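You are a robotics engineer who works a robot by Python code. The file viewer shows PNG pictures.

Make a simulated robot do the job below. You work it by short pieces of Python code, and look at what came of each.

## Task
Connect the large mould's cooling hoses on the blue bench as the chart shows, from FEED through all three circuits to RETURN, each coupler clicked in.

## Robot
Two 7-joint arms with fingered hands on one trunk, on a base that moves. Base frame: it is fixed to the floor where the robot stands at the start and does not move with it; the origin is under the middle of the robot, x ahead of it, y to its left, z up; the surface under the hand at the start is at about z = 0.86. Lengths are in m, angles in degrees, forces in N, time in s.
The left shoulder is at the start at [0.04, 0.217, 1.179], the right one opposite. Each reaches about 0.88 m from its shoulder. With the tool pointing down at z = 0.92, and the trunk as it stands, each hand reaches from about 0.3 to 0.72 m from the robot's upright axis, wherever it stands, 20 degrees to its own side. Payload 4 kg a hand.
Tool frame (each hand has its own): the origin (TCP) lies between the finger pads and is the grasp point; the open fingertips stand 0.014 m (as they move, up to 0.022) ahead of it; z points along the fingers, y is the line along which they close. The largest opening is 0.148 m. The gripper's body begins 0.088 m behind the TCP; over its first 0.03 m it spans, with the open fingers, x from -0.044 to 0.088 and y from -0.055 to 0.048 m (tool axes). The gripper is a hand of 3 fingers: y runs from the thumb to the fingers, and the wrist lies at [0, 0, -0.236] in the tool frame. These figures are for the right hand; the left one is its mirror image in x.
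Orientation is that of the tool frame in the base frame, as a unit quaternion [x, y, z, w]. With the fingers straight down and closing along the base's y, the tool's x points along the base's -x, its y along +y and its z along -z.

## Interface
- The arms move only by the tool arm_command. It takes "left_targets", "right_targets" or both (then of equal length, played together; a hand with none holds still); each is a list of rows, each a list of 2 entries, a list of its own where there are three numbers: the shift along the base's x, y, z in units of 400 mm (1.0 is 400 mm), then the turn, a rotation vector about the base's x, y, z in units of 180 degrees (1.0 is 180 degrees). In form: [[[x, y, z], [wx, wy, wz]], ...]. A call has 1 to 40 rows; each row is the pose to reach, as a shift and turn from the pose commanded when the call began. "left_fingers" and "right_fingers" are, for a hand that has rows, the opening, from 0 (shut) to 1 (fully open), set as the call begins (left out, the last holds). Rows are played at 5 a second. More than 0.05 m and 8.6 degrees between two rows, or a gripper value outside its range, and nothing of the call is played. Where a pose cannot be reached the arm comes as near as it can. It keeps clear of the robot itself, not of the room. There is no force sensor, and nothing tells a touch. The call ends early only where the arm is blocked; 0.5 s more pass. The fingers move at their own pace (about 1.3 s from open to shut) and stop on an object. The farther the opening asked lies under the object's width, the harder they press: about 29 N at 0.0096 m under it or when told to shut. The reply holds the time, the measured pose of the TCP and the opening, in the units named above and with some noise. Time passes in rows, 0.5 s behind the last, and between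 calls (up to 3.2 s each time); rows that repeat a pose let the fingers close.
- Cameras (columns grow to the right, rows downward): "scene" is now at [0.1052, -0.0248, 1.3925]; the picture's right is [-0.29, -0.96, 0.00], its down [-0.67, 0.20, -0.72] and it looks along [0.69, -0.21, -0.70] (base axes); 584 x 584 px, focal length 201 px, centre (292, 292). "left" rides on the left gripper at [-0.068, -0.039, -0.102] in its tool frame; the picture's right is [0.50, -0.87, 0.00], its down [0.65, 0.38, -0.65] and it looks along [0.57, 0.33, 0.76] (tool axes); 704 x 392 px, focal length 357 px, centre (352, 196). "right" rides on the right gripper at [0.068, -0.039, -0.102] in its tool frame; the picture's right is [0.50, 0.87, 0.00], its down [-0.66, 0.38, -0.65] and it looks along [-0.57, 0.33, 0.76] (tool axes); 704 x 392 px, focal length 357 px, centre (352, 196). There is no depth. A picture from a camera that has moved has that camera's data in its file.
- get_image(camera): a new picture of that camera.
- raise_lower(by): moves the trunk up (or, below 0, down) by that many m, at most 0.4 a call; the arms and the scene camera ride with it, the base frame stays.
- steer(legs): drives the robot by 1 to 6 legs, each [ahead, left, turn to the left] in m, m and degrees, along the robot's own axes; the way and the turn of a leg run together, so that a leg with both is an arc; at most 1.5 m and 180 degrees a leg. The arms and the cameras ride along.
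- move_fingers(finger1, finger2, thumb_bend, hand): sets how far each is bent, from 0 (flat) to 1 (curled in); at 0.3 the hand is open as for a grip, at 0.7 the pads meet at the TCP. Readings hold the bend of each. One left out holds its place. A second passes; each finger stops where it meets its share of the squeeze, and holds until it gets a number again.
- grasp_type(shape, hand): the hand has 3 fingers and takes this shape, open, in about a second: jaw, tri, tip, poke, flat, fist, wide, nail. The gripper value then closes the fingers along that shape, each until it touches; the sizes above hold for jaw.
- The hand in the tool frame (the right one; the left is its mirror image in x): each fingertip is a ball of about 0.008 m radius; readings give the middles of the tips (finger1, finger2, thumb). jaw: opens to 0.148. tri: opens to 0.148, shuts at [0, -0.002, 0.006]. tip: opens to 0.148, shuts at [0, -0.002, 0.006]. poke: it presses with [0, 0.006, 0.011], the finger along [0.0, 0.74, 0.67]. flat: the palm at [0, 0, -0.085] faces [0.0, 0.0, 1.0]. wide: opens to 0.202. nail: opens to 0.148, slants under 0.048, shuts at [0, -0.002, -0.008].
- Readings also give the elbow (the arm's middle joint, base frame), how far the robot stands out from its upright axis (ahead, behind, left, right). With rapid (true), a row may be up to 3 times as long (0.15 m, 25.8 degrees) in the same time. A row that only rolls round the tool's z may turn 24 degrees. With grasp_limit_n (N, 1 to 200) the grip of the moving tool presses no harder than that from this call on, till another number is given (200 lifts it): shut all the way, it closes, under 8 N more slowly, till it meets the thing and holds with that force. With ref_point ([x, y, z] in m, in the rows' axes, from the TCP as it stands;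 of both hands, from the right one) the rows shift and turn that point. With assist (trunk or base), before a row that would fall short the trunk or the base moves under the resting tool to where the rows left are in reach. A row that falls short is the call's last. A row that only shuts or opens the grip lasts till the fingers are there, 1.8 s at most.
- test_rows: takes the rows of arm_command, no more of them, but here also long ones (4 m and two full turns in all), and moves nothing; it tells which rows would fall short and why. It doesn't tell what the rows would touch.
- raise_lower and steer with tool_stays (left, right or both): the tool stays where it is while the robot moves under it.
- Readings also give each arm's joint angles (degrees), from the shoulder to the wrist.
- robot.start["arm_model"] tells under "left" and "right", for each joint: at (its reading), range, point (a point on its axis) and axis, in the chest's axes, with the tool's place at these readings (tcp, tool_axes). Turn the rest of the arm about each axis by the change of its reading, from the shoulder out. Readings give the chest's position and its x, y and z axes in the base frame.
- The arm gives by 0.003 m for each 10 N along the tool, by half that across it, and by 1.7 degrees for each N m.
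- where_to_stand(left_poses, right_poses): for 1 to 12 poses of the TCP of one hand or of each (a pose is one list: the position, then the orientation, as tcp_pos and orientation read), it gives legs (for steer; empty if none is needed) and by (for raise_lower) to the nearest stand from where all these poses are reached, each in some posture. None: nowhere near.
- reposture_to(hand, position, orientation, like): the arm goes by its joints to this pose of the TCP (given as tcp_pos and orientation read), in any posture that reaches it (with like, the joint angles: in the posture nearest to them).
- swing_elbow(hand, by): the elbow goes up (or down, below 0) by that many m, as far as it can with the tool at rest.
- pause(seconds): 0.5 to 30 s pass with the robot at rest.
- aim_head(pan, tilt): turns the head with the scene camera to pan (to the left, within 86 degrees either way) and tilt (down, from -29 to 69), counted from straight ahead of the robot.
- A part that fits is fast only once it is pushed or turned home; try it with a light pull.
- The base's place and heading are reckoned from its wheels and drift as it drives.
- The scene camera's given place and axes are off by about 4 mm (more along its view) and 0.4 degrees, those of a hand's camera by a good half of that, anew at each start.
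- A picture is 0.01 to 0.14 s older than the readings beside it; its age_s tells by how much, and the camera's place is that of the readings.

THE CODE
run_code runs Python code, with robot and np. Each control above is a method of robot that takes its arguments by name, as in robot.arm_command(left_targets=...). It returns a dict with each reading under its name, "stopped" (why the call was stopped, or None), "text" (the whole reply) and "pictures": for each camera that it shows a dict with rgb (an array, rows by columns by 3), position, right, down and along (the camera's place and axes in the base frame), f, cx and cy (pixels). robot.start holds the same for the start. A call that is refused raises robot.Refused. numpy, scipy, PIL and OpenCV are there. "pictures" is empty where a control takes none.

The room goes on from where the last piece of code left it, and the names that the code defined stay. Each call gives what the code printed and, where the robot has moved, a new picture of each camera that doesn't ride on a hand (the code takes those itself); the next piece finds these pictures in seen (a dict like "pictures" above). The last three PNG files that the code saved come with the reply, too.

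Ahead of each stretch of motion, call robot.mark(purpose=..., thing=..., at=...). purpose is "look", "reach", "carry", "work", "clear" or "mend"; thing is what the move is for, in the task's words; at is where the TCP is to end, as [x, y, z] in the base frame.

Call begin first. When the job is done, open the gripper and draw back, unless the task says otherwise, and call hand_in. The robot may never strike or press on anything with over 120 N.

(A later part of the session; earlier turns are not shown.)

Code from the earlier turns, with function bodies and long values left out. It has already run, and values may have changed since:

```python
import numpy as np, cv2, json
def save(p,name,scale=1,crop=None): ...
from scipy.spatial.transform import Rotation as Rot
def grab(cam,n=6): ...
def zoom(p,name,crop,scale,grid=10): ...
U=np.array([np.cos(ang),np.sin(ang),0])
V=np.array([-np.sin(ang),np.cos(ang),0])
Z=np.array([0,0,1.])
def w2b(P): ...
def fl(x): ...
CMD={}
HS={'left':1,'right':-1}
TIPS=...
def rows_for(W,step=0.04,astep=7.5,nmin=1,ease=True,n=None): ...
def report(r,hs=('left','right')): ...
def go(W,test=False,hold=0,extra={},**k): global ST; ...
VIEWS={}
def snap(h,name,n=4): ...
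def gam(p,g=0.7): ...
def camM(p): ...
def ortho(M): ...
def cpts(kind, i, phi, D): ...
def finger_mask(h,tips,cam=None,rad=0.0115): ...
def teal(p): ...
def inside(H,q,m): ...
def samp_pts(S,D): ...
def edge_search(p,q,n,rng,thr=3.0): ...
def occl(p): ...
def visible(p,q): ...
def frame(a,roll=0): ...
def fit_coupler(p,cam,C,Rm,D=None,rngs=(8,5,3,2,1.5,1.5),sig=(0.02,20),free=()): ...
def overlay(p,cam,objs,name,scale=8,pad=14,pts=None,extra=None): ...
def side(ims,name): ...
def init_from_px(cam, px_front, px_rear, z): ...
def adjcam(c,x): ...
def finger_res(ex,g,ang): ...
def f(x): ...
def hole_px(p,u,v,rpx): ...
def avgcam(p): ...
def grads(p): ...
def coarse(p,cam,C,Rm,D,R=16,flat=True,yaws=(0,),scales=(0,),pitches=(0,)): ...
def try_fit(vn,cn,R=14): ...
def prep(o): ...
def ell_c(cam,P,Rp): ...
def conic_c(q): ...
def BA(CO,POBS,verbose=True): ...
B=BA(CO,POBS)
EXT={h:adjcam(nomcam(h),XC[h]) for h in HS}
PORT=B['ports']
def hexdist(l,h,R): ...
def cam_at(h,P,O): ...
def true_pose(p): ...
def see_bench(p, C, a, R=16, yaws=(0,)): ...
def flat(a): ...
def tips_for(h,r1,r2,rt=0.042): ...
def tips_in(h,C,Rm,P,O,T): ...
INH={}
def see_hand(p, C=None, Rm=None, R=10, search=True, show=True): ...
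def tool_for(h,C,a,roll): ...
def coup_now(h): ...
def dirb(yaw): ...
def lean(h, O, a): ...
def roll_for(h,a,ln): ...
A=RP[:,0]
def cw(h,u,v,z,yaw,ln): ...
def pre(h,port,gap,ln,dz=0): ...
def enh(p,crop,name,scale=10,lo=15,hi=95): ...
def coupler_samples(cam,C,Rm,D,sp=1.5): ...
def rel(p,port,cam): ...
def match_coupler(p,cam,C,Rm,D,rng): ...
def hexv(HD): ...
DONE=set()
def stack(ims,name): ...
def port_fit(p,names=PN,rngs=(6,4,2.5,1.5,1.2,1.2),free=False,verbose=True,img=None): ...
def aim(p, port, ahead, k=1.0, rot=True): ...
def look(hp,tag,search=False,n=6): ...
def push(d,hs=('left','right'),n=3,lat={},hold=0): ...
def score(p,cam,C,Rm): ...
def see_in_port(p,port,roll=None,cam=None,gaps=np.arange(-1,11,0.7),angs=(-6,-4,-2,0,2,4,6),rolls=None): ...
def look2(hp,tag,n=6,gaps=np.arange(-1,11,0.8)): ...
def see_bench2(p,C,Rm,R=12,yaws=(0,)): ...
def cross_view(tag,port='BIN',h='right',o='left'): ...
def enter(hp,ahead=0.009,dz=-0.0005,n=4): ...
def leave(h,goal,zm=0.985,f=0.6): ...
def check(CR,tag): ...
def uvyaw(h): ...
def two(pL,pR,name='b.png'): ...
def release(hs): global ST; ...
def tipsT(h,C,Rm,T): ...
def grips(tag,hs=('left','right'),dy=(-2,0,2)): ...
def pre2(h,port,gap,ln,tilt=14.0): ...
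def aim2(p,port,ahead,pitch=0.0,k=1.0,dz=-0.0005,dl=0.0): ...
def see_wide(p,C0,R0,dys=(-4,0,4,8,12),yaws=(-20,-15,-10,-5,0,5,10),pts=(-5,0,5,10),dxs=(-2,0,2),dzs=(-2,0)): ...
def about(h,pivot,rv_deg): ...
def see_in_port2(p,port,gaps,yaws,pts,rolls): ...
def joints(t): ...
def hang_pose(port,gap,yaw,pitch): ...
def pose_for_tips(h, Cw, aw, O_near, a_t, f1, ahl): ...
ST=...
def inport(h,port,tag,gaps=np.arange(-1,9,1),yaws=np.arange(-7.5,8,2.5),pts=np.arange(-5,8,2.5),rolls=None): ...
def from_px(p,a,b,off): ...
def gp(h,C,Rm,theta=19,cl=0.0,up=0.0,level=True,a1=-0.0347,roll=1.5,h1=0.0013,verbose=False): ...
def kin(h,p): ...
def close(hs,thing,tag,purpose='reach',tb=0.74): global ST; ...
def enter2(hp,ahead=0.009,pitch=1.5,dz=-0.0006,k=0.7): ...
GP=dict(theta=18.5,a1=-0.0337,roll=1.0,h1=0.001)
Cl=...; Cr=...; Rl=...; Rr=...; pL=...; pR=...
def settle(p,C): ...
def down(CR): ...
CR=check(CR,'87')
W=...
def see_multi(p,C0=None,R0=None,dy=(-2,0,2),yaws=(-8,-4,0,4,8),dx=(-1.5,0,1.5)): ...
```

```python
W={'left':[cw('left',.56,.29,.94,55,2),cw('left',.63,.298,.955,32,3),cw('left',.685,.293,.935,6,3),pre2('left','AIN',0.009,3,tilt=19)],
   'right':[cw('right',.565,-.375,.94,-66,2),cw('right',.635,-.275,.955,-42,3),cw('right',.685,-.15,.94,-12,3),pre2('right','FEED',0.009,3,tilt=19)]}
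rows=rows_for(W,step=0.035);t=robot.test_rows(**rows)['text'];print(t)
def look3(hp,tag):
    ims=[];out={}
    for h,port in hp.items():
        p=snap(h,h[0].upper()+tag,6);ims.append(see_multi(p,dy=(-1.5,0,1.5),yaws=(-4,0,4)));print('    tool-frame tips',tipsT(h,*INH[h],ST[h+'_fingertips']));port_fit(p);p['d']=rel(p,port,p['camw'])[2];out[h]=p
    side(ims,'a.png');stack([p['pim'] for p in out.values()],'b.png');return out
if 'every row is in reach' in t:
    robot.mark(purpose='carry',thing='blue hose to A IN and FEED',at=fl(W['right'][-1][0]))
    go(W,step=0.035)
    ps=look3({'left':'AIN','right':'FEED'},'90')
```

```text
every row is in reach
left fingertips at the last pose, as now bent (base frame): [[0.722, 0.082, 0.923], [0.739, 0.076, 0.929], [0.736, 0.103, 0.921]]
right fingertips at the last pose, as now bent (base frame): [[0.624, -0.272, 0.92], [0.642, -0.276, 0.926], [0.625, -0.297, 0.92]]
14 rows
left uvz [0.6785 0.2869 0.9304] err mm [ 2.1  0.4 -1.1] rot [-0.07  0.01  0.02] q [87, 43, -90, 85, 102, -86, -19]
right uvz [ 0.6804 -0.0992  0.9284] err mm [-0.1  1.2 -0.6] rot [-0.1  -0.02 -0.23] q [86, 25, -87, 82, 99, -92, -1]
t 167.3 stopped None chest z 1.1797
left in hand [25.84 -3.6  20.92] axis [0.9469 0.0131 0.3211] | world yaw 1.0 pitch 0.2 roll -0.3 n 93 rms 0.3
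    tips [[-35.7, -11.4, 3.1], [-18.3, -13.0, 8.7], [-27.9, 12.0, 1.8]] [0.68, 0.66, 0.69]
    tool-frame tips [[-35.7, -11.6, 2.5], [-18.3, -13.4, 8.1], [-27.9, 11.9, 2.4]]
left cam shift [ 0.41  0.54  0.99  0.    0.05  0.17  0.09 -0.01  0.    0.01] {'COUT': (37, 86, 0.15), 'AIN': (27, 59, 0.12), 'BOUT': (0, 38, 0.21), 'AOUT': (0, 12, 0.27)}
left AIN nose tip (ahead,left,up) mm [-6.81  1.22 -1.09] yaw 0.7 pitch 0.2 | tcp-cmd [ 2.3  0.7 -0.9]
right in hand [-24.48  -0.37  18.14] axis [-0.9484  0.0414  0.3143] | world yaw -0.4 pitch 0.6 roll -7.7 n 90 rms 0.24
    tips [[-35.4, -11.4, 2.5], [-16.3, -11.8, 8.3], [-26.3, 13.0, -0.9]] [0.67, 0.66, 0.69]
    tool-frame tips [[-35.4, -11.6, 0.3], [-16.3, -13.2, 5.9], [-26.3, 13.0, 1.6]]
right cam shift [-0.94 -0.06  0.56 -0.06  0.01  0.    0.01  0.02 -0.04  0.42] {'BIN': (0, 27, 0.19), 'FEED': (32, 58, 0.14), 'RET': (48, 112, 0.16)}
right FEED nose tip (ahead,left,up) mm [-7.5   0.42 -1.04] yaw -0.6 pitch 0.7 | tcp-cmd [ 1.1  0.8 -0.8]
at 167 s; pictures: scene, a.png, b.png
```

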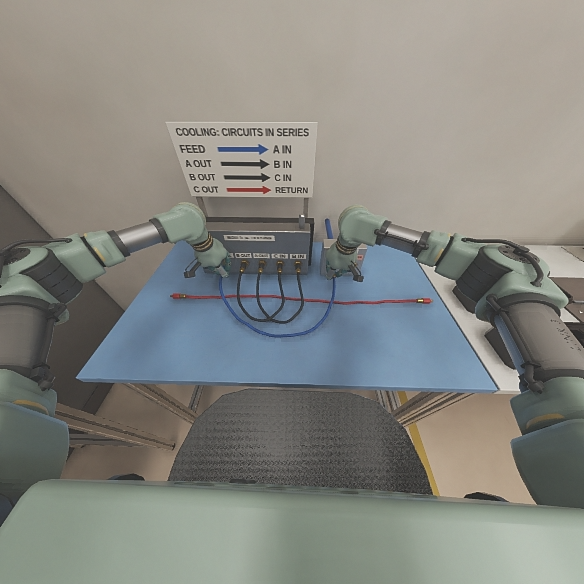

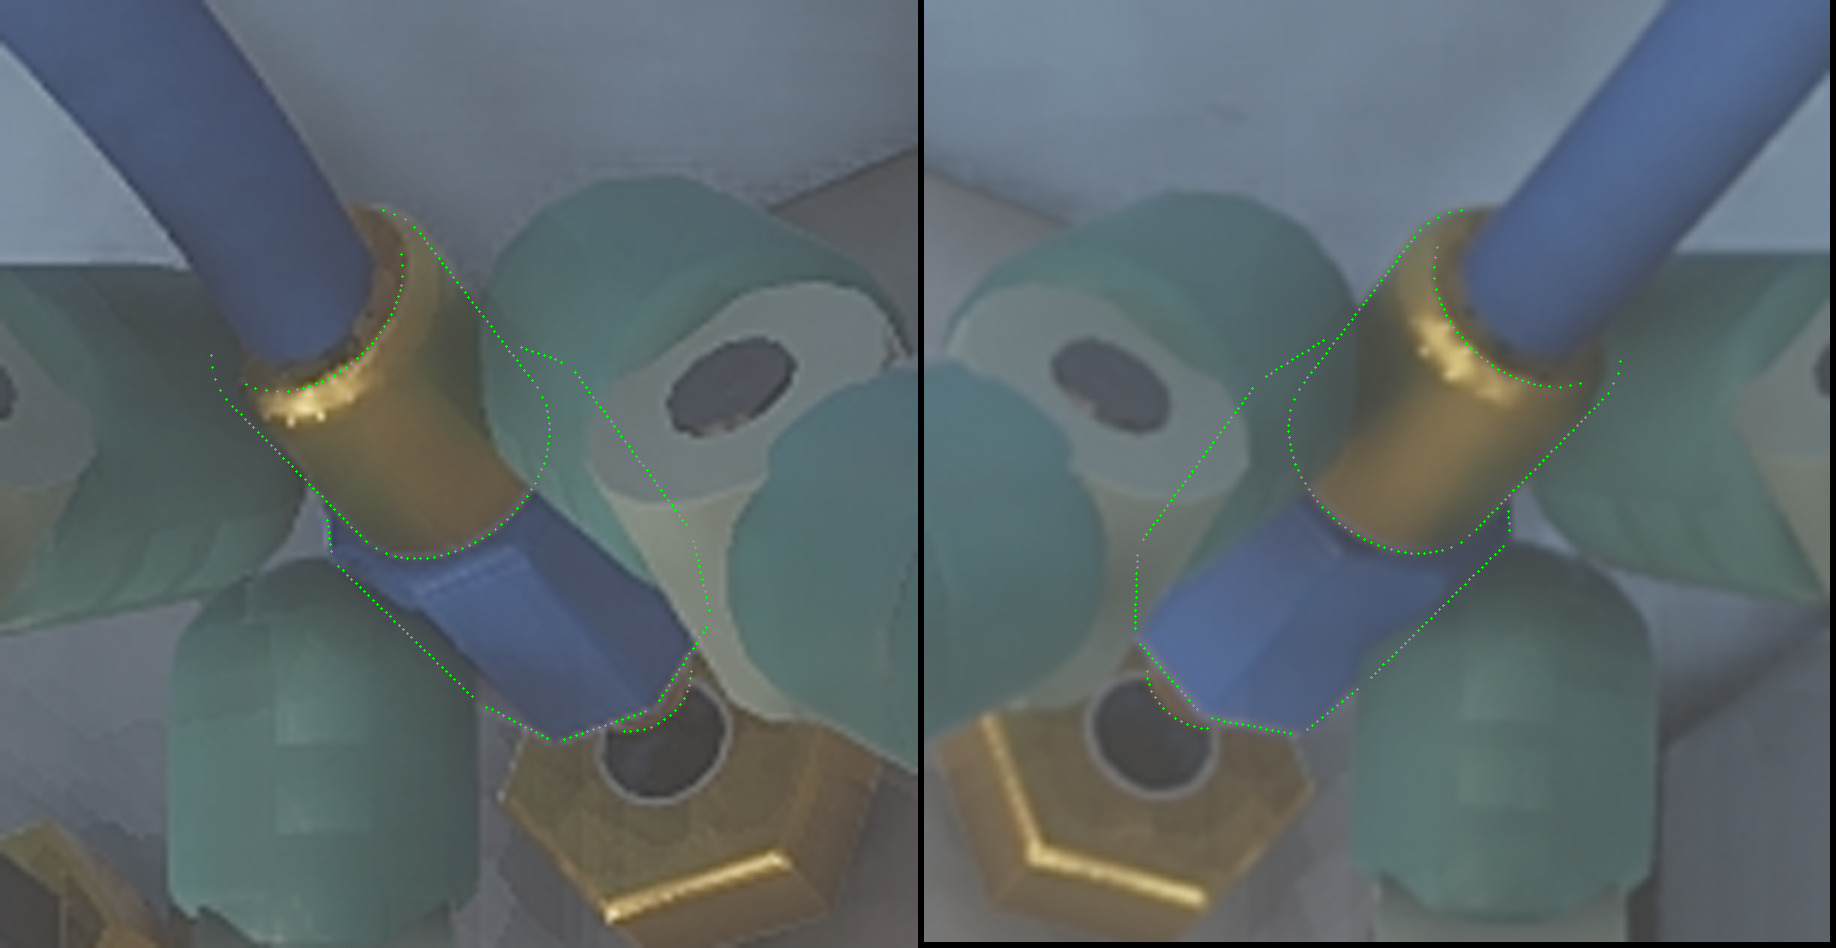

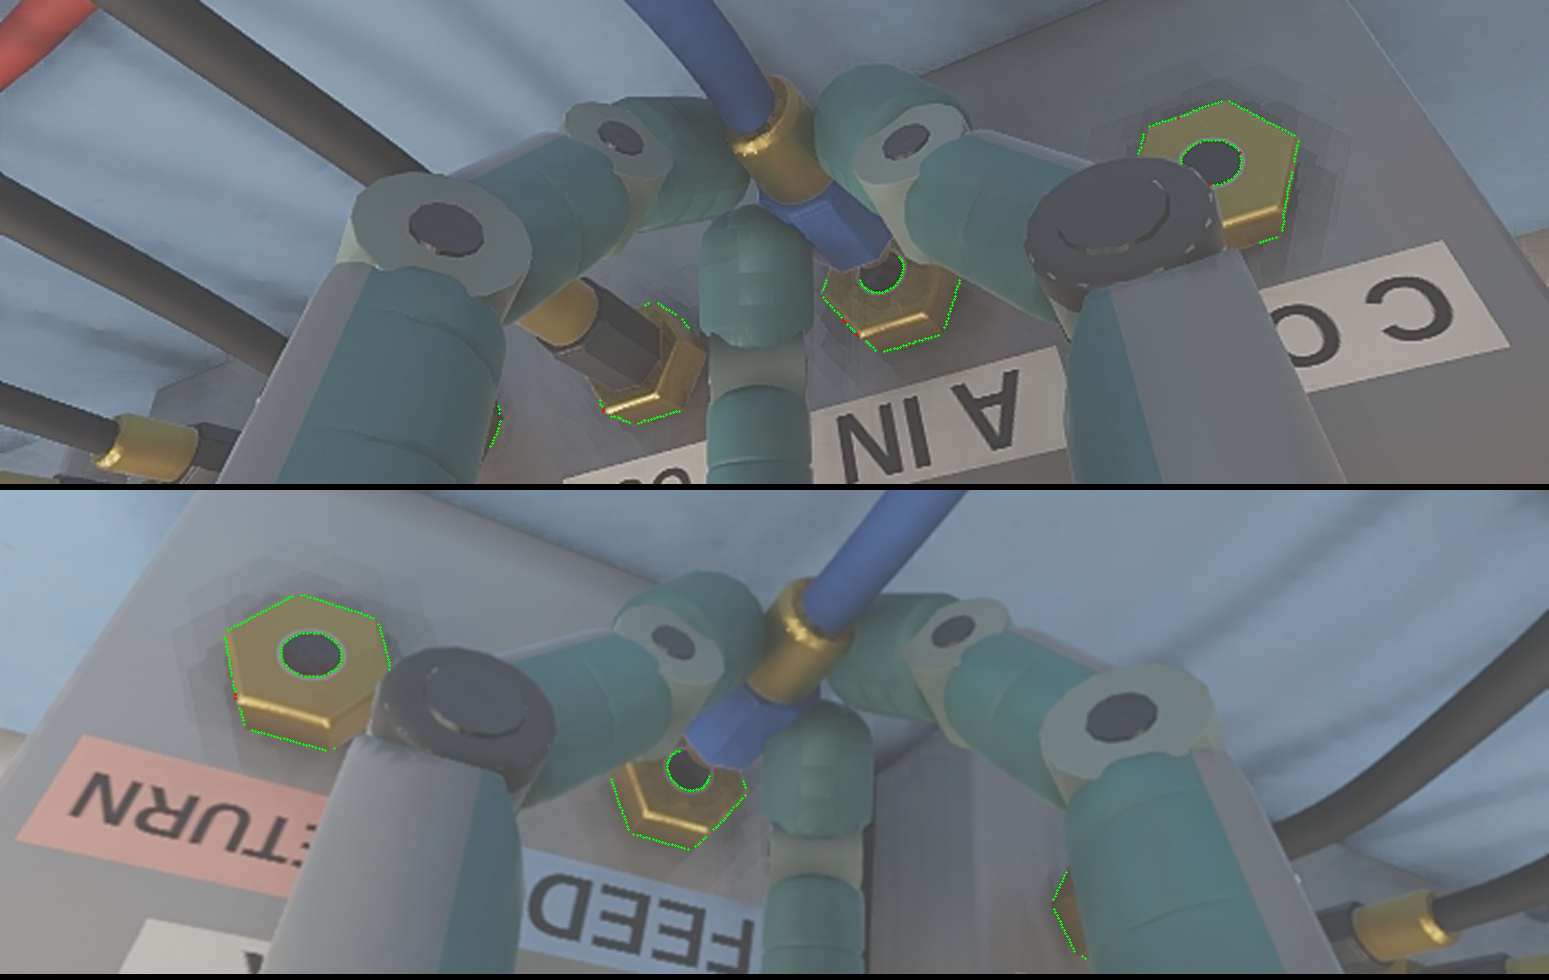

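```python
W=enter2({'left':'AIN','right':'FEED'},ahead=0.0085,pitch=0.5)
robot.mark(purpose='work',thing='blue hose couplers into FEED and A IN',at=fl(W['right'][-1][0]))
go(W,nmin=4,ease=False);print(ST['left_fingertips'],ST['right_fingertips'])
side([inport('left','AIN','91',gaps=np.arange(3,12,1)),inport('right','FEED','91',gaps=np.arange(3,12,1))],'a.png')
```

```text
left AIN nose tip (ahead,left,up) mm [-6.81  1.22 -1.09] yaw 0.7 pitch 0.2 | tcp-cmd [ 2.3  0.7 -0.9]
right FEED nose tip (ahead,left,up) mm [-7.5   0.42 -1.04] yaw -0.6 pitch 0.7 | tcp-cmd [ 1.1  0.8 -0.8]
4 rows
left uvz [0.6903 0.2851 0.9303] err mm [-2.1 -1.  -1.2] rot [0.04 0.25 0.07] q [87, 41, -89, 81, 102, -85, -22]
right uvz [ 0.6936 -0.1001  0.929 ] err mm [-3.3  0.9 -0.4] rot [-0.15  0.11 -0.01] q [85, 23, -86, 76, 99, -92, -6]
t 168.8 stopped None chest z 1.1794
[[-0.0091, 0.0079, 0.0072], [0.0106, 0.0092, 0.0069], [0.0002, -0.0178, 0.0105]] [[0.0095, 0.0098, 0.0067], [-0.0103, 0.0122, 0.0074], [-0.0006, -0.0144, 0.0084]]
left AIN front [-6.13  0.   -0.13] axis at mouth [-0.03  0.09] yaw -0.3 pitch 2.1 roll -1.5 score 3.29 rms 0.29 88
left AIN front [-4.65 -0.   -0.53] axis at mouth [ 0.15 -0.09] yaw 1.9 pitch 5.3 roll -0.5 score 3.31 rms 0.36 74
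left AIN front [-4.6  -0.   -0.57] axis at mouth [ 0.15 -0.15] yaw 2.0 pitch 5.2 roll -0.5 score 3.31 rms 0.34 71
   in hand [27.6 -3.7 21.9] tips [[-39.3, -11.0, 5.5], [-20.3, -12.6, 10.4], [-29.1, 14.5, 4.6]] tcp-cmd [-2.3  0.4 -0.1]
right FEED front [-4.65 -0.12 -0.08] axis at mouth [-0.1   0.12] yaw 0.3 pitch 2.4 roll -8.6 score 3.22 rms 0.22 82
right FEED front [-4.67 -0.12 -0.07] axis at mouth [-0.09  0.12] yaw 0.3 pitch 2.4 roll -8.5 score 3.25 rms 0.22 81
right FEED front [-4.47 -0.07 -0.17] axis at mouth [-0.04  0.03] yaw 0.3 pitch 2.5 roll -8.5 score 3.26 rms 0.22 82
   in hand [-25.2  -0.1  18.3] tips [[-36.1, -11.6, 1.6], [-16.8, -13.0, 6.5], [-27.1, 13.1, 2.5]] tcp-cmd [-1.8  0.1 -0. ]
at 169 s; pictures: scene, a.png
```

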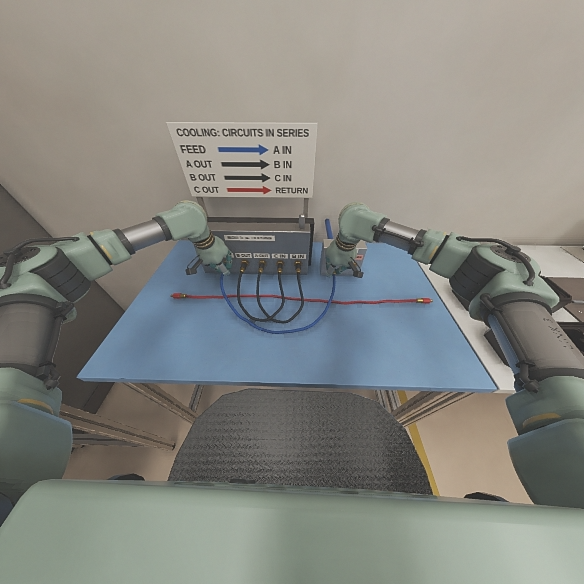

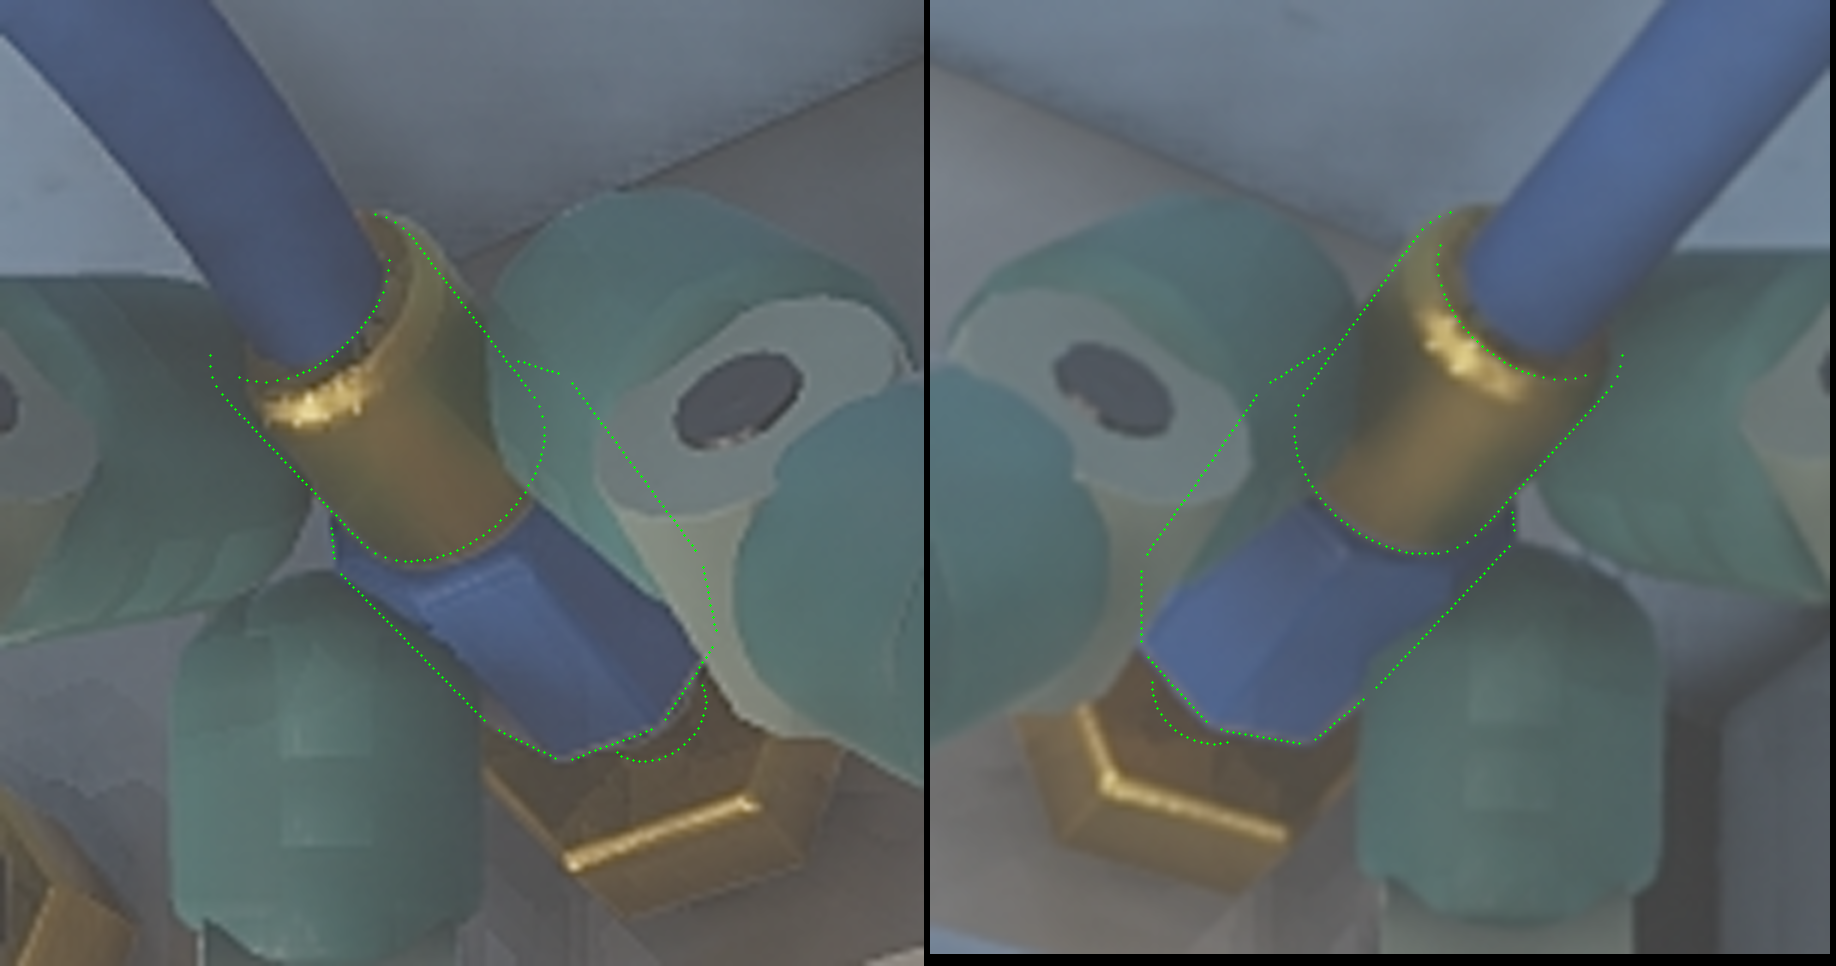

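```python
INH['left']=VIEWS['L90']['inh']
robot.mark(purpose='work',thing='blue hose coupler into FEED',at=fl(CMD['right'][0]+A*0.0105))
push(0.0105,['right'],n=4,lat={'right':(0,0.7)});print(ST['right_bend'],ST['right_fingertips'])
side([inport('right','FEED','92',gaps=np.arange(-2,7,1))],'a.png')
```

```text
4 rows
right uvz [ 0.7015 -0.0999  0.9304] err mm [-5.9  1.   0.3] rot [-0.1   0.59  0.03] q [85, 22, -86, 73, 100, -92, -8]
t 170.2 stopped None chest z 1.1799
[0.67, 0.67, 0.68] [[0.01, 0.0099, 0.0065], [-0.0091, 0.0116, 0.0057], [-0.0006, -0.0144, 0.0084]]
right FEED front [ 1.62 -0.1   0.04] axis at mouth [-0.12 -0.  ] yaw 1.0 pitch 1.3 roll -10.5 score 3.3 rms 0.24 86
right FEED front [ 1.6  -0.08  0.05] axis at mouth [-0.11  0.02] yaw 1.0 pitch 1.3 roll -10.5 score 3.3 rms 0.23 85
right FEED front [ 1.62 -0.06  0.01] axis at mouth [-0.09 -0.02] yaw 1.0 pitch 1.3 roll -10.4 score 3.3 rms 0.23 85
   in hand [-24.1  -0.4  18.2] tips [[-35.4, -12.3, 1.4], [-17.3, -12.9, 7.8], [-26.1, 12.6, 2.3]] tcp-cmd [-5.1  0.4 -0. ]
at 170 s; pictures: scene, a.png
```

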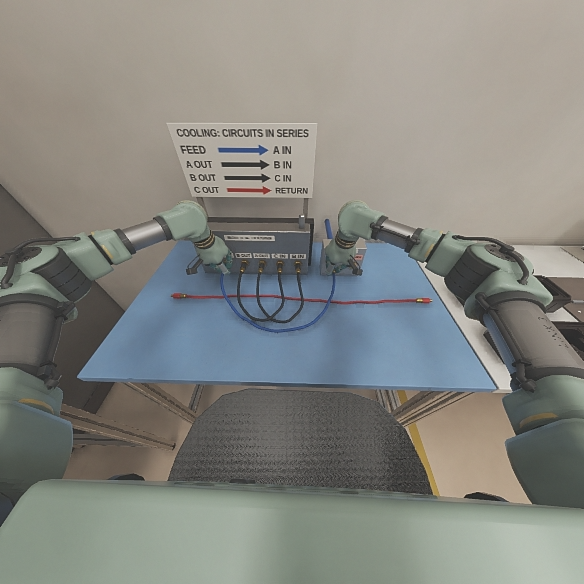

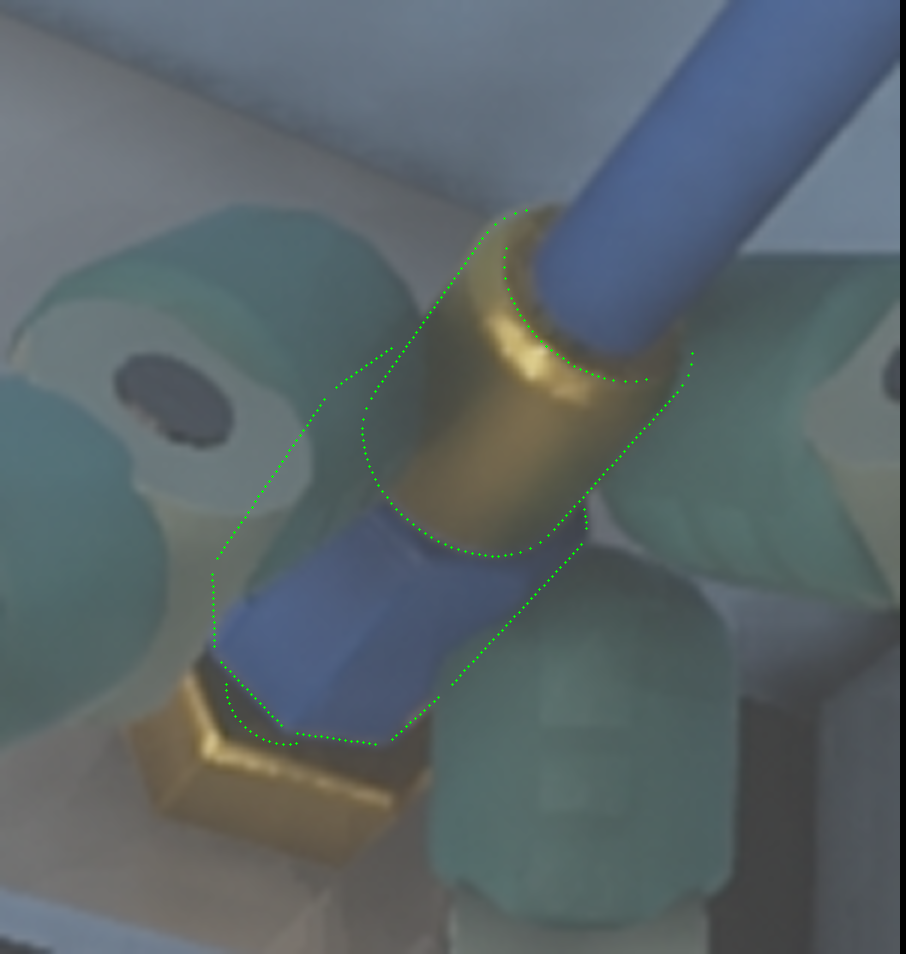

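```python
robot.mark(purpose='work',thing='light pull on the coupler at FEED',at=fl(CMD['right'][0]-A*0.0105))
push(-0.0105,['right'],n=3)
i1=inport('right','FEED','93',gaps=np.arange(-2,7,1))
g=(ps['right']['cw'][0]-PORT['FEED'])@A
ims=[i1]
if g>0.0003:
    DONE.add('FEED')
    robot.mark(purpose='clear',thing='blue hose coupler at FEED',at=fl(CMD['right'][0]))
    release(['right'])
    robot.mark(purpose='work',thing='blue hose coupler into A IN',at=fl(CMD['left'][0]+A*0.012))
    push(0.012,['left'],n=4,lat={'left':(0,0.7)});print(ST['left_bend'],ST['left_fingertips'])
    ims.append(inport('left','AIN','94',gaps=np.arange(-2,7,1)))
side(ims,'a.png')
```

```text
3 rows
right uvz [ 0.7004 -0.1     0.9294] err mm [ 3.5  1.  -0.7] rot [-0.03 -0.22  0.23] q [85, 23, -86, 76, 99, -92, -7]
t 171.2 stopped None chest z 1.1808
right FEED front [1.58 0.   0.07] axis at mouth [-0.02  0.04] yaw 1.0 pitch 1.0 roll -10.9 score 3.21 rms 0.21 80
right FEED front [1.69 0.03 0.03] axis at mouth [ 0.   -0.01] yaw 0.9 pitch 1.1 roll -10.9 score 3.21 rms 0.21 80
right FEED front [1.62 0.03 0.03] axis at mouth [-0. -0.] yaw 0.9 pitch 1.0 roll -10.9 score 3.21 rms 0.22 80
   in hand [-25.2  -0.5  19.1] tips [[-35.5, -11.2, 0.6], [-17.9, -12.9, 7.1], [-27.4, 12.5, 2.4]] tcp-cmd [4.  0.5 0.1]
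right [0.71, 0.68, 0.48] [[0.0091, 0.0003, 0.0043], [-0.0108, 0.0031, 0.0065], [0.0002, -0.0456, 0.006]] None
right uvz [ 0.6948 -0.0917  0.9304] err mm [-2.1  9.2  0.3] rot [ 0.66 -0.03  0.83] q [85, 23, -86, 77, 99, -91, -7]
t 172.3 stopped None chest z 1.18
4 rows
left uvz [0.6983 0.2864 0.9312] err mm [-6.   0.3 -1. ] rot [0.06 0.62 0.31] q [87, 39, -89, 77, 103, -86, -24]
t 173.7 stopped None chest z 1.1801
[0.68, 0.67, 0.69] [[-0.0086, 0.0077, 0.0066], [0.0099, 0.0099, 0.0066], [0.0003, -0.0163, 0.0098]]
left AIN front [1.51 0.07 0.1 ] axis at mouth [0.05 0.06] yaw 0.6 pitch 1.4 roll 1.0 score 3.2 rms 0.26 78
left AIN front [0.55 0.17 0.63] axis at mouth [0.17 0.62] yaw -0.1 pitch 1.2 roll -0.1 score 3.21 rms 0.26 84
left AIN front [1.51 0.2  0.41] axis at mouth [0.15 0.31] yaw 1.7 pitch 3.9 roll -0.1 score 3.22 rms 0.32 67
   in hand [25.5 -3.2 19.6] tips [[-36.4, -10.6, 3.9], [-18.5, -13.0, 8.6], [-26.7, 13.3, 3.1]] tcp-cmd [-5.4  0.9 -1.1]
at 174 s; pictures: scene, a.png
```

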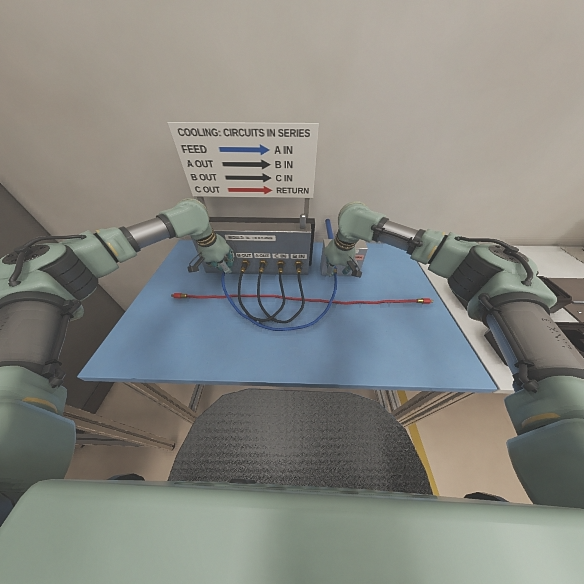

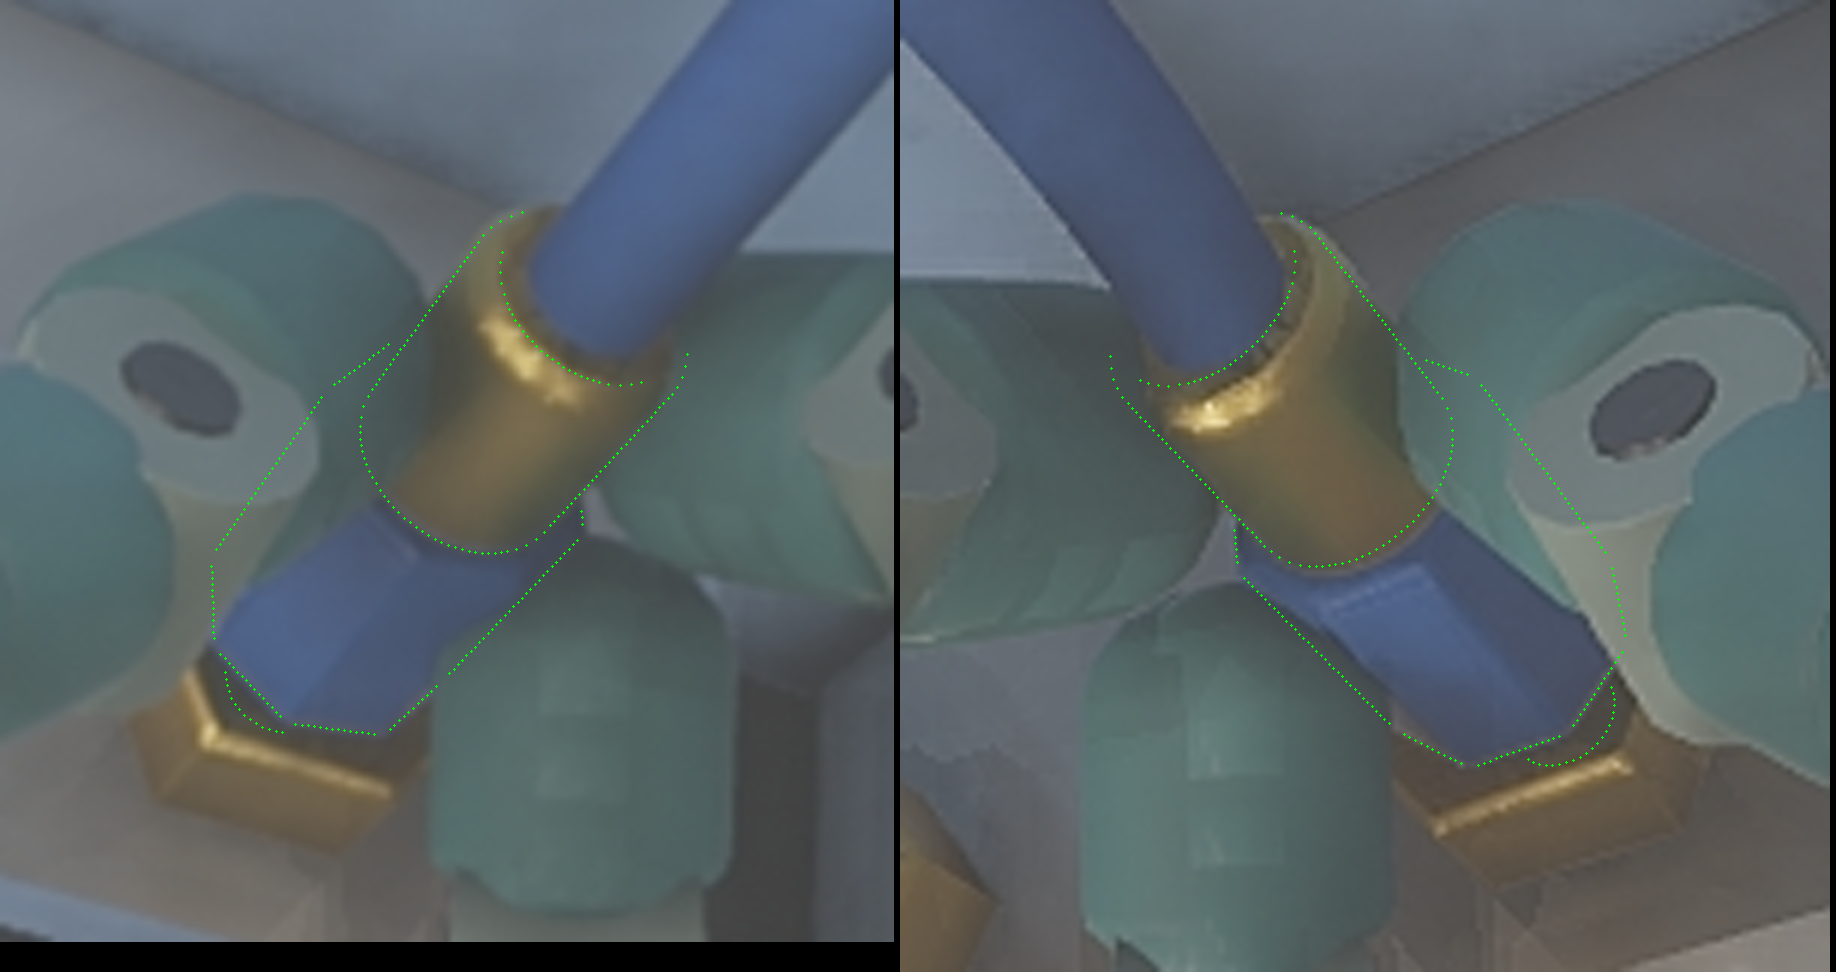

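```python
robot.mark(purpose='work',thing='light pull on the coupler at A IN',at=fl(CMD['left'][0]-A*0.0105))
push(-0.0105,['left'],n=3);report(ST,['right']);print(ST['right_bend'],ST['right_fingertips'])
INH['left']=VIEWS['L90']['inh']
side([inport('left','AIN','95',gaps=np.arange(-2,7,1))],'a.png')
pR=snap('right','R95',4);save(pR,'b.png',1.5)
pS=grab('scene',10);zoom(pS,'c.png',(160,240,445,345),6,10)
for k,a,b in (('redL',(172.7,296.2),(185.7,296.3)),):
    pass
```

```text
3 rows
left uvz [0.6977 0.2849 0.9313] err mm [ 3.9 -1.2 -0.9] rot [-0.14 -0.14  0.04] q [87, 41, -89, 80, 102, -85, -22]
t 174.8 stopped None chest z 1.1805
right uvz [ 0.6967 -0.0917  0.9315] err mm [-0.2  9.3  1.4] rot [0.67 0.09 0.72] q [85, 23, -86, 77, 100, -91, -6]
t 174.8 stopped None chest z 1.1805
[0.71, 0.69, 0.48] [[0.0083, -0.0011, 0.0046], [-0.0088, 0.0033, 0.005], [0.0002, -0.0456, 0.006]]
left AIN front [0.93 0.15 0.41] axis at mouth [0.15 0.39] yaw 0.2 pitch 1.4 roll -0.7 score 3.15 rms 0.3 82
left AIN front [1.45 0.02 0.16] axis at mouth [0.02 0.12] yaw 0.3 pitch 1.6 roll -0.3 score 3.15 rms 0.32 82
left AIN front [1.81 0.22 0.27] axis at mouth [0.16 0.14] yaw 1.9 pitch 4.2 roll 0.3 score 3.15 rms 0.35 66
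   in hand [26.7 -4.6 21.2] tips [[-37.4, -11.0, 4.7], [-19.3, -13.4, 8.5], [-28.7, 12.8, 4.5]] tcp-cmd [ 3.6 -0.2 -0.3]
at 175 s; pictures: scene, a.png, b.png, c.png
```

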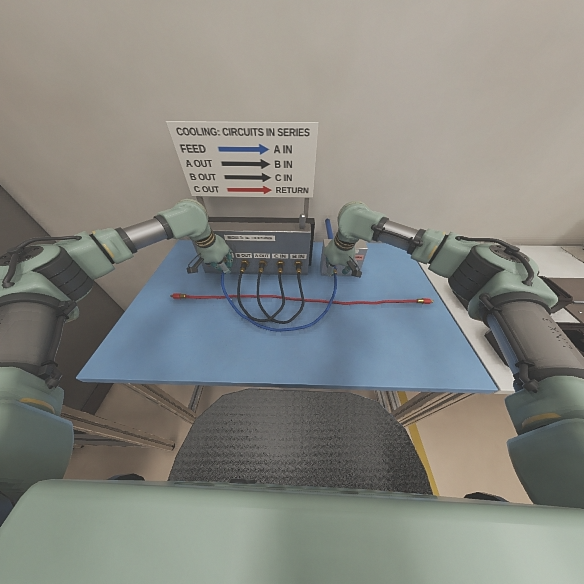

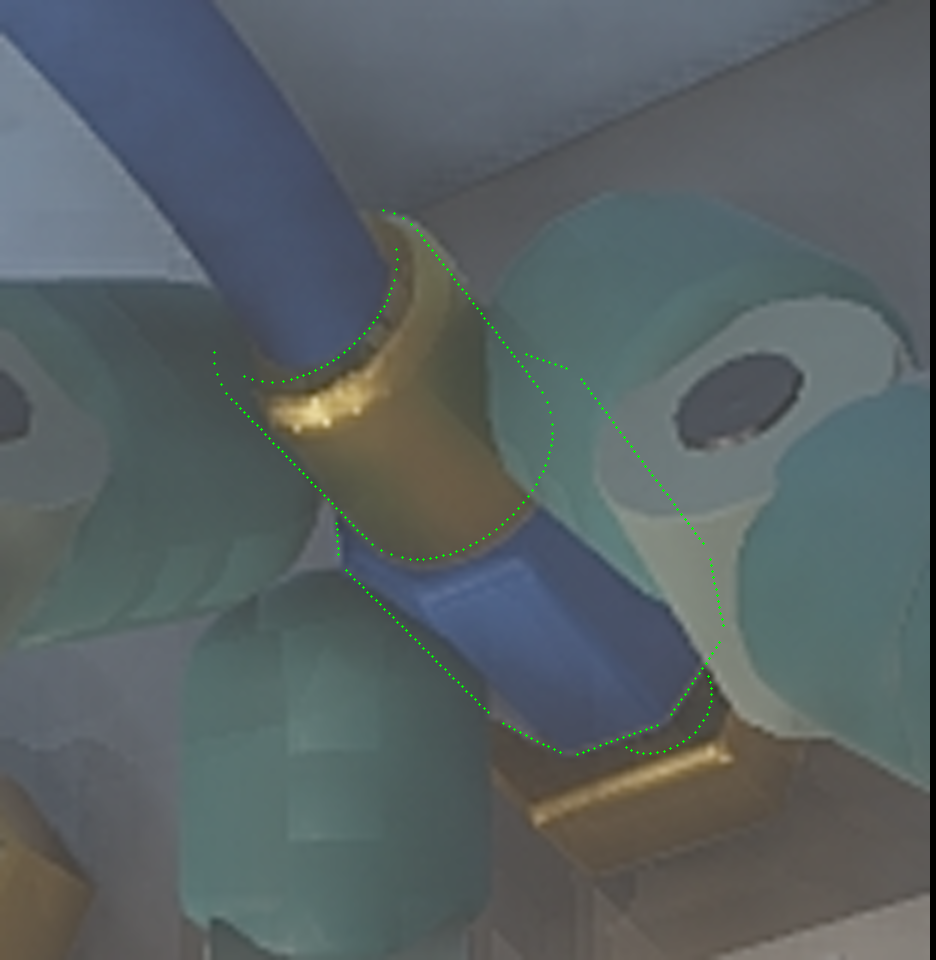

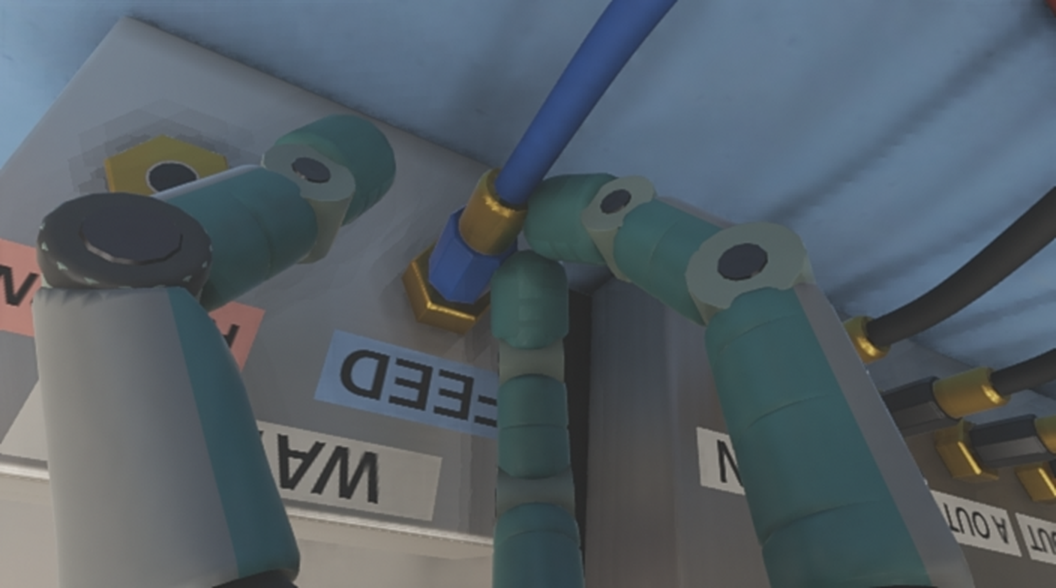

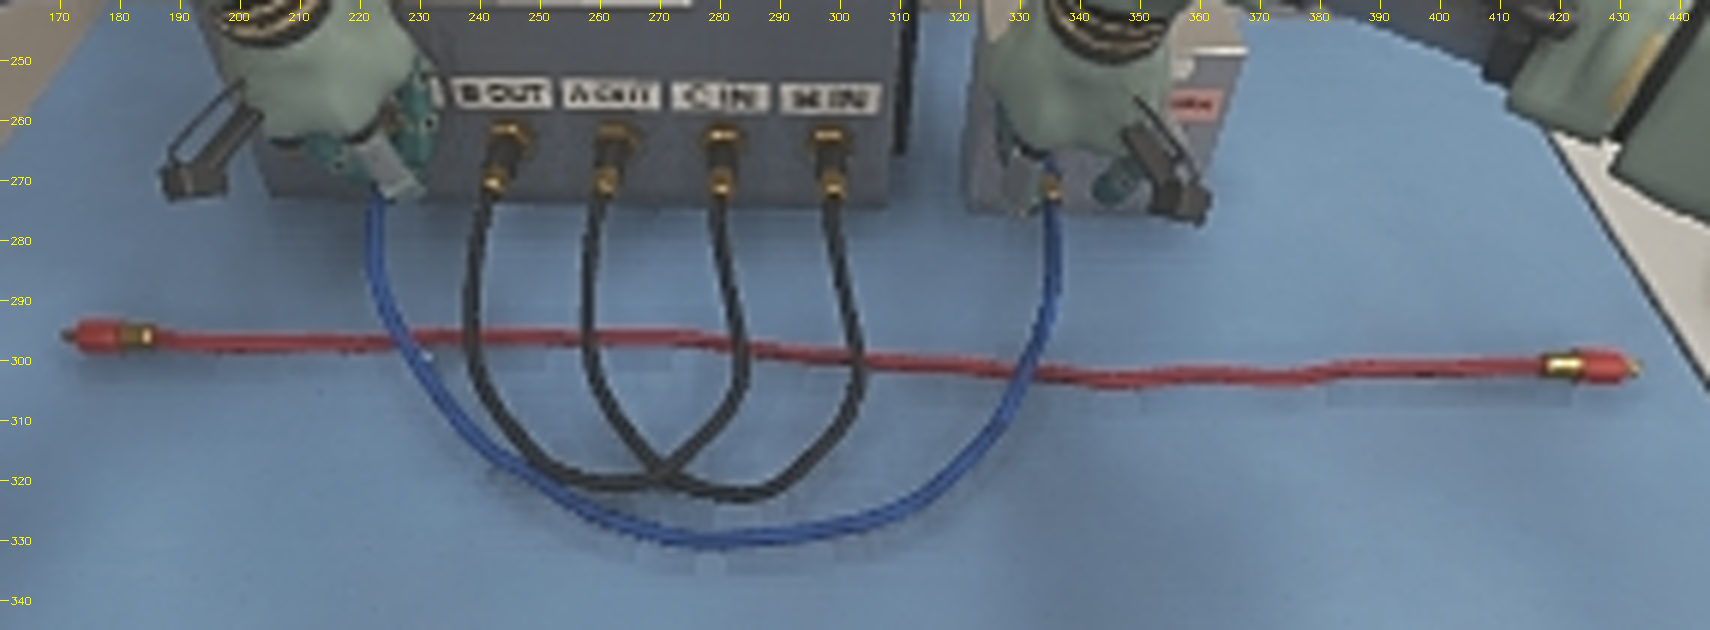

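```python
robot.mark(purpose='clear',thing='blue hose couplers at FEED and A IN',at=fl(CMD['left'][0]))
release(['right','left']);DONE.add('AIN');print(ST['right_fingertips'])
def leave(h,goal,zm=0.985,f=0.6,side_=0.008):
    P0,O0=CMD[h];Pg,Og=goal;s=-HS[h]
    Pm=P0+(Pg-P0)*0.62;Pm[2]=zm
    return [(P0+s*V*side_+Z*0.006-U*0.001,O0),(P0+s*V*side_*0.8+Z*0.028-U*0.008,O0),(P0+Z*0.045-U*0.025-s*V*0.012,O0),(Pm,(Rot.from_matrix(Og@O0.T)**f).as_matrix()@O0),goal]
Cl,Rl=B['cs']['redL'];Cr,Rr=B['cs']['redR']
W={'left':leave('left',gp('left',Cl,Rl,cl=0.004,up=0.022,**GP),zm=0.96),'right':leave('right',gp('right',Cr,Rr,cl=0.004,up=0.022,**GP),zm=0.965)}
rows=rows_for(W);print([(w2b(np.array(r[0])*400)).round(1).tolist() for r in rows['right_targets'][:4]],[(w2b(np.array(r[0])*400)).round(1).tolist() for r in rows['left_targets'][:4]])
print(robot.test_rows(**rows)['text'])
```

```text
right [0.7, 0.68, 0.53] [[0.0064, 0.0074, 0.004], [-0.0098, 0.0091, 0.0065], [0.0006, -0.0391, 0.0062]] None
left [0.68, 0.69, 0.51] [[-0.0111, 0.0021, 0.0055], [0.01, 0.0041, 0.0054], [-0.001, -0.047, 0.0085]] None
right uvz [ 0.6948 -0.0931  0.9309] err mm [-2.1  7.9  0.8] rot [0.67 0.09 0.72] q [85, 23, -86, 77, 100, -91, -7]
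left uvz [0.6944 0.2829 0.934 ] err mm [ 0.6 -3.2  1.8] rot [-0.53 -0.32 -0.25] q [87, 41, -89, 80, 102, -85, -22]
t 177.2 stopped None chest z 1.1807
[[0.0175, -0.0025, 0.007], [-0.0093, 0.0039, 0.0068], [0.0006, -0.0391, 0.0062]]
[[-1.3, 8.0, 9.0], [-6.9, 6.7, 25.9], [-18.1, -2.3, 40.2], [-26.9, -16.4, 45.0]] [[-2.2, -8.2, 9.4], [-7.3, -6.7, 26.6], [-19.4, 4.0, 41.0], [-26.2, 16.1, 45.0]]
every row is in reach
left fingertips at the last pose, as now bent (base frame): [[0.718, 0.233, 0.892], [0.725, 0.251, 0.899], [0.674, 0.257, 0.892]]
right fingertips at the last pose, as now bent (base frame): [[0.496, -0.54, 0.889], [0.495, -0.566, 0.898], [0.456, -0.546, 0.894]]
at 177 s; pictures: scene
```

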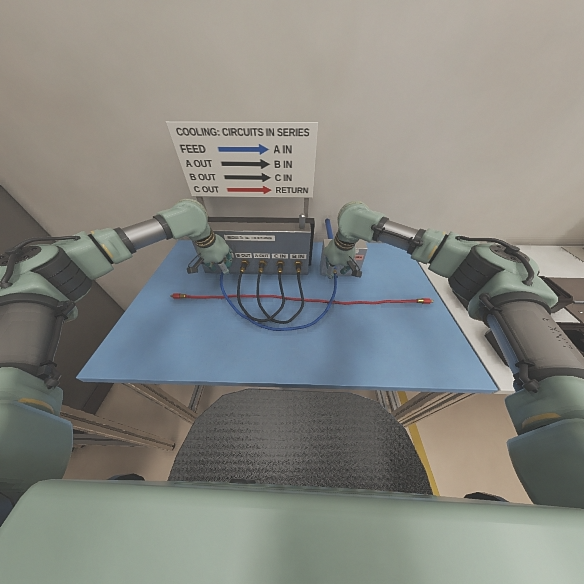

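```python
W['right']=leave('right',gp('right',Cr,Rr,cl=0.004,up=0.022,**GP),zm=0.965,side_=0.013)
robot.mark(purpose='reach',thing='red hose, both couplers',at=fl(W['right'][-1][0]))
go(W);print(ST['left_bend'],ST['left_fingertips'],ST['right_bend'],ST['right_fingertips'])
pL=snap('left','L96',6);pR=snap('right','R96',6);two(pL,pR)
Cl,Rl,i1=see_bench2(pL,Cl,Rl,R=20,yaws=(-4,0,4))
Cr,Rr,i2=see_bench2(pR,Cr,Rr,R=20,yaws=(-4,0,4))
side([i1,i2],'a.png');print(np.degrees(np.arcsin(Rl[2,1])),np.degrees(np.arcsin(Rr[2,1])))
pS=grab('scene',10);zoom(pS,'c.png',(190,240,380,345),9,10)
```

```text
23 rows
left uvz [0.6233 0.4297 0.8998] err mm [-0.2 -0.8 -1.1] rot [-0.    0.01 -0.13] q [94, 44, -108, 75, 112, -102, 66]
right uvz [ 0.6278 -0.3978  0.9021] err mm [-0.  -0.9  1.2] rot [-0.01  0.15  0.06] q [91, 43, -103, 72, 110, -104, 62]
t 182.6 stopped None chest z 1.18
[0.69, 0.68, 0.53] [[-0.0078, 0.005, 0.0059], [0.01, 0.0058, 0.0061], [-0.001, -0.0397, 0.0055]] [0.69, 0.68, 0.53] [[0.0093, 0.0048, 0.006], [-0.0096, 0.0053, 0.0057], [0.0006, -0.0391, 0.0062]]
left coupler [0.6083 0.4588 0.8706] axis [-0.0055  1.      0.0069] n 201 rms 0.27 track mm [-0.1 -0.6 -1.2] tips [[-33.7, -20.1, 22.6], [-16.7, -20.8, 27.9], [-27.3, 24.6, 24.2]]
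right coupler [ 0.6136 -0.4254  0.8704] axis [ 0.0003 -1.      0.0091] n 199 rms 0.34 track mm [-0.1 -0.7  0.3] tips [[-35.4, -19.0, 22.3], [-17.5, -19.8, 28.4], [-26.1, 24.7, 24.0]]
-0.8566849985405257 0.48741116908681287
at 183 s; pictures: scene, b.png, a.png, c.png
```

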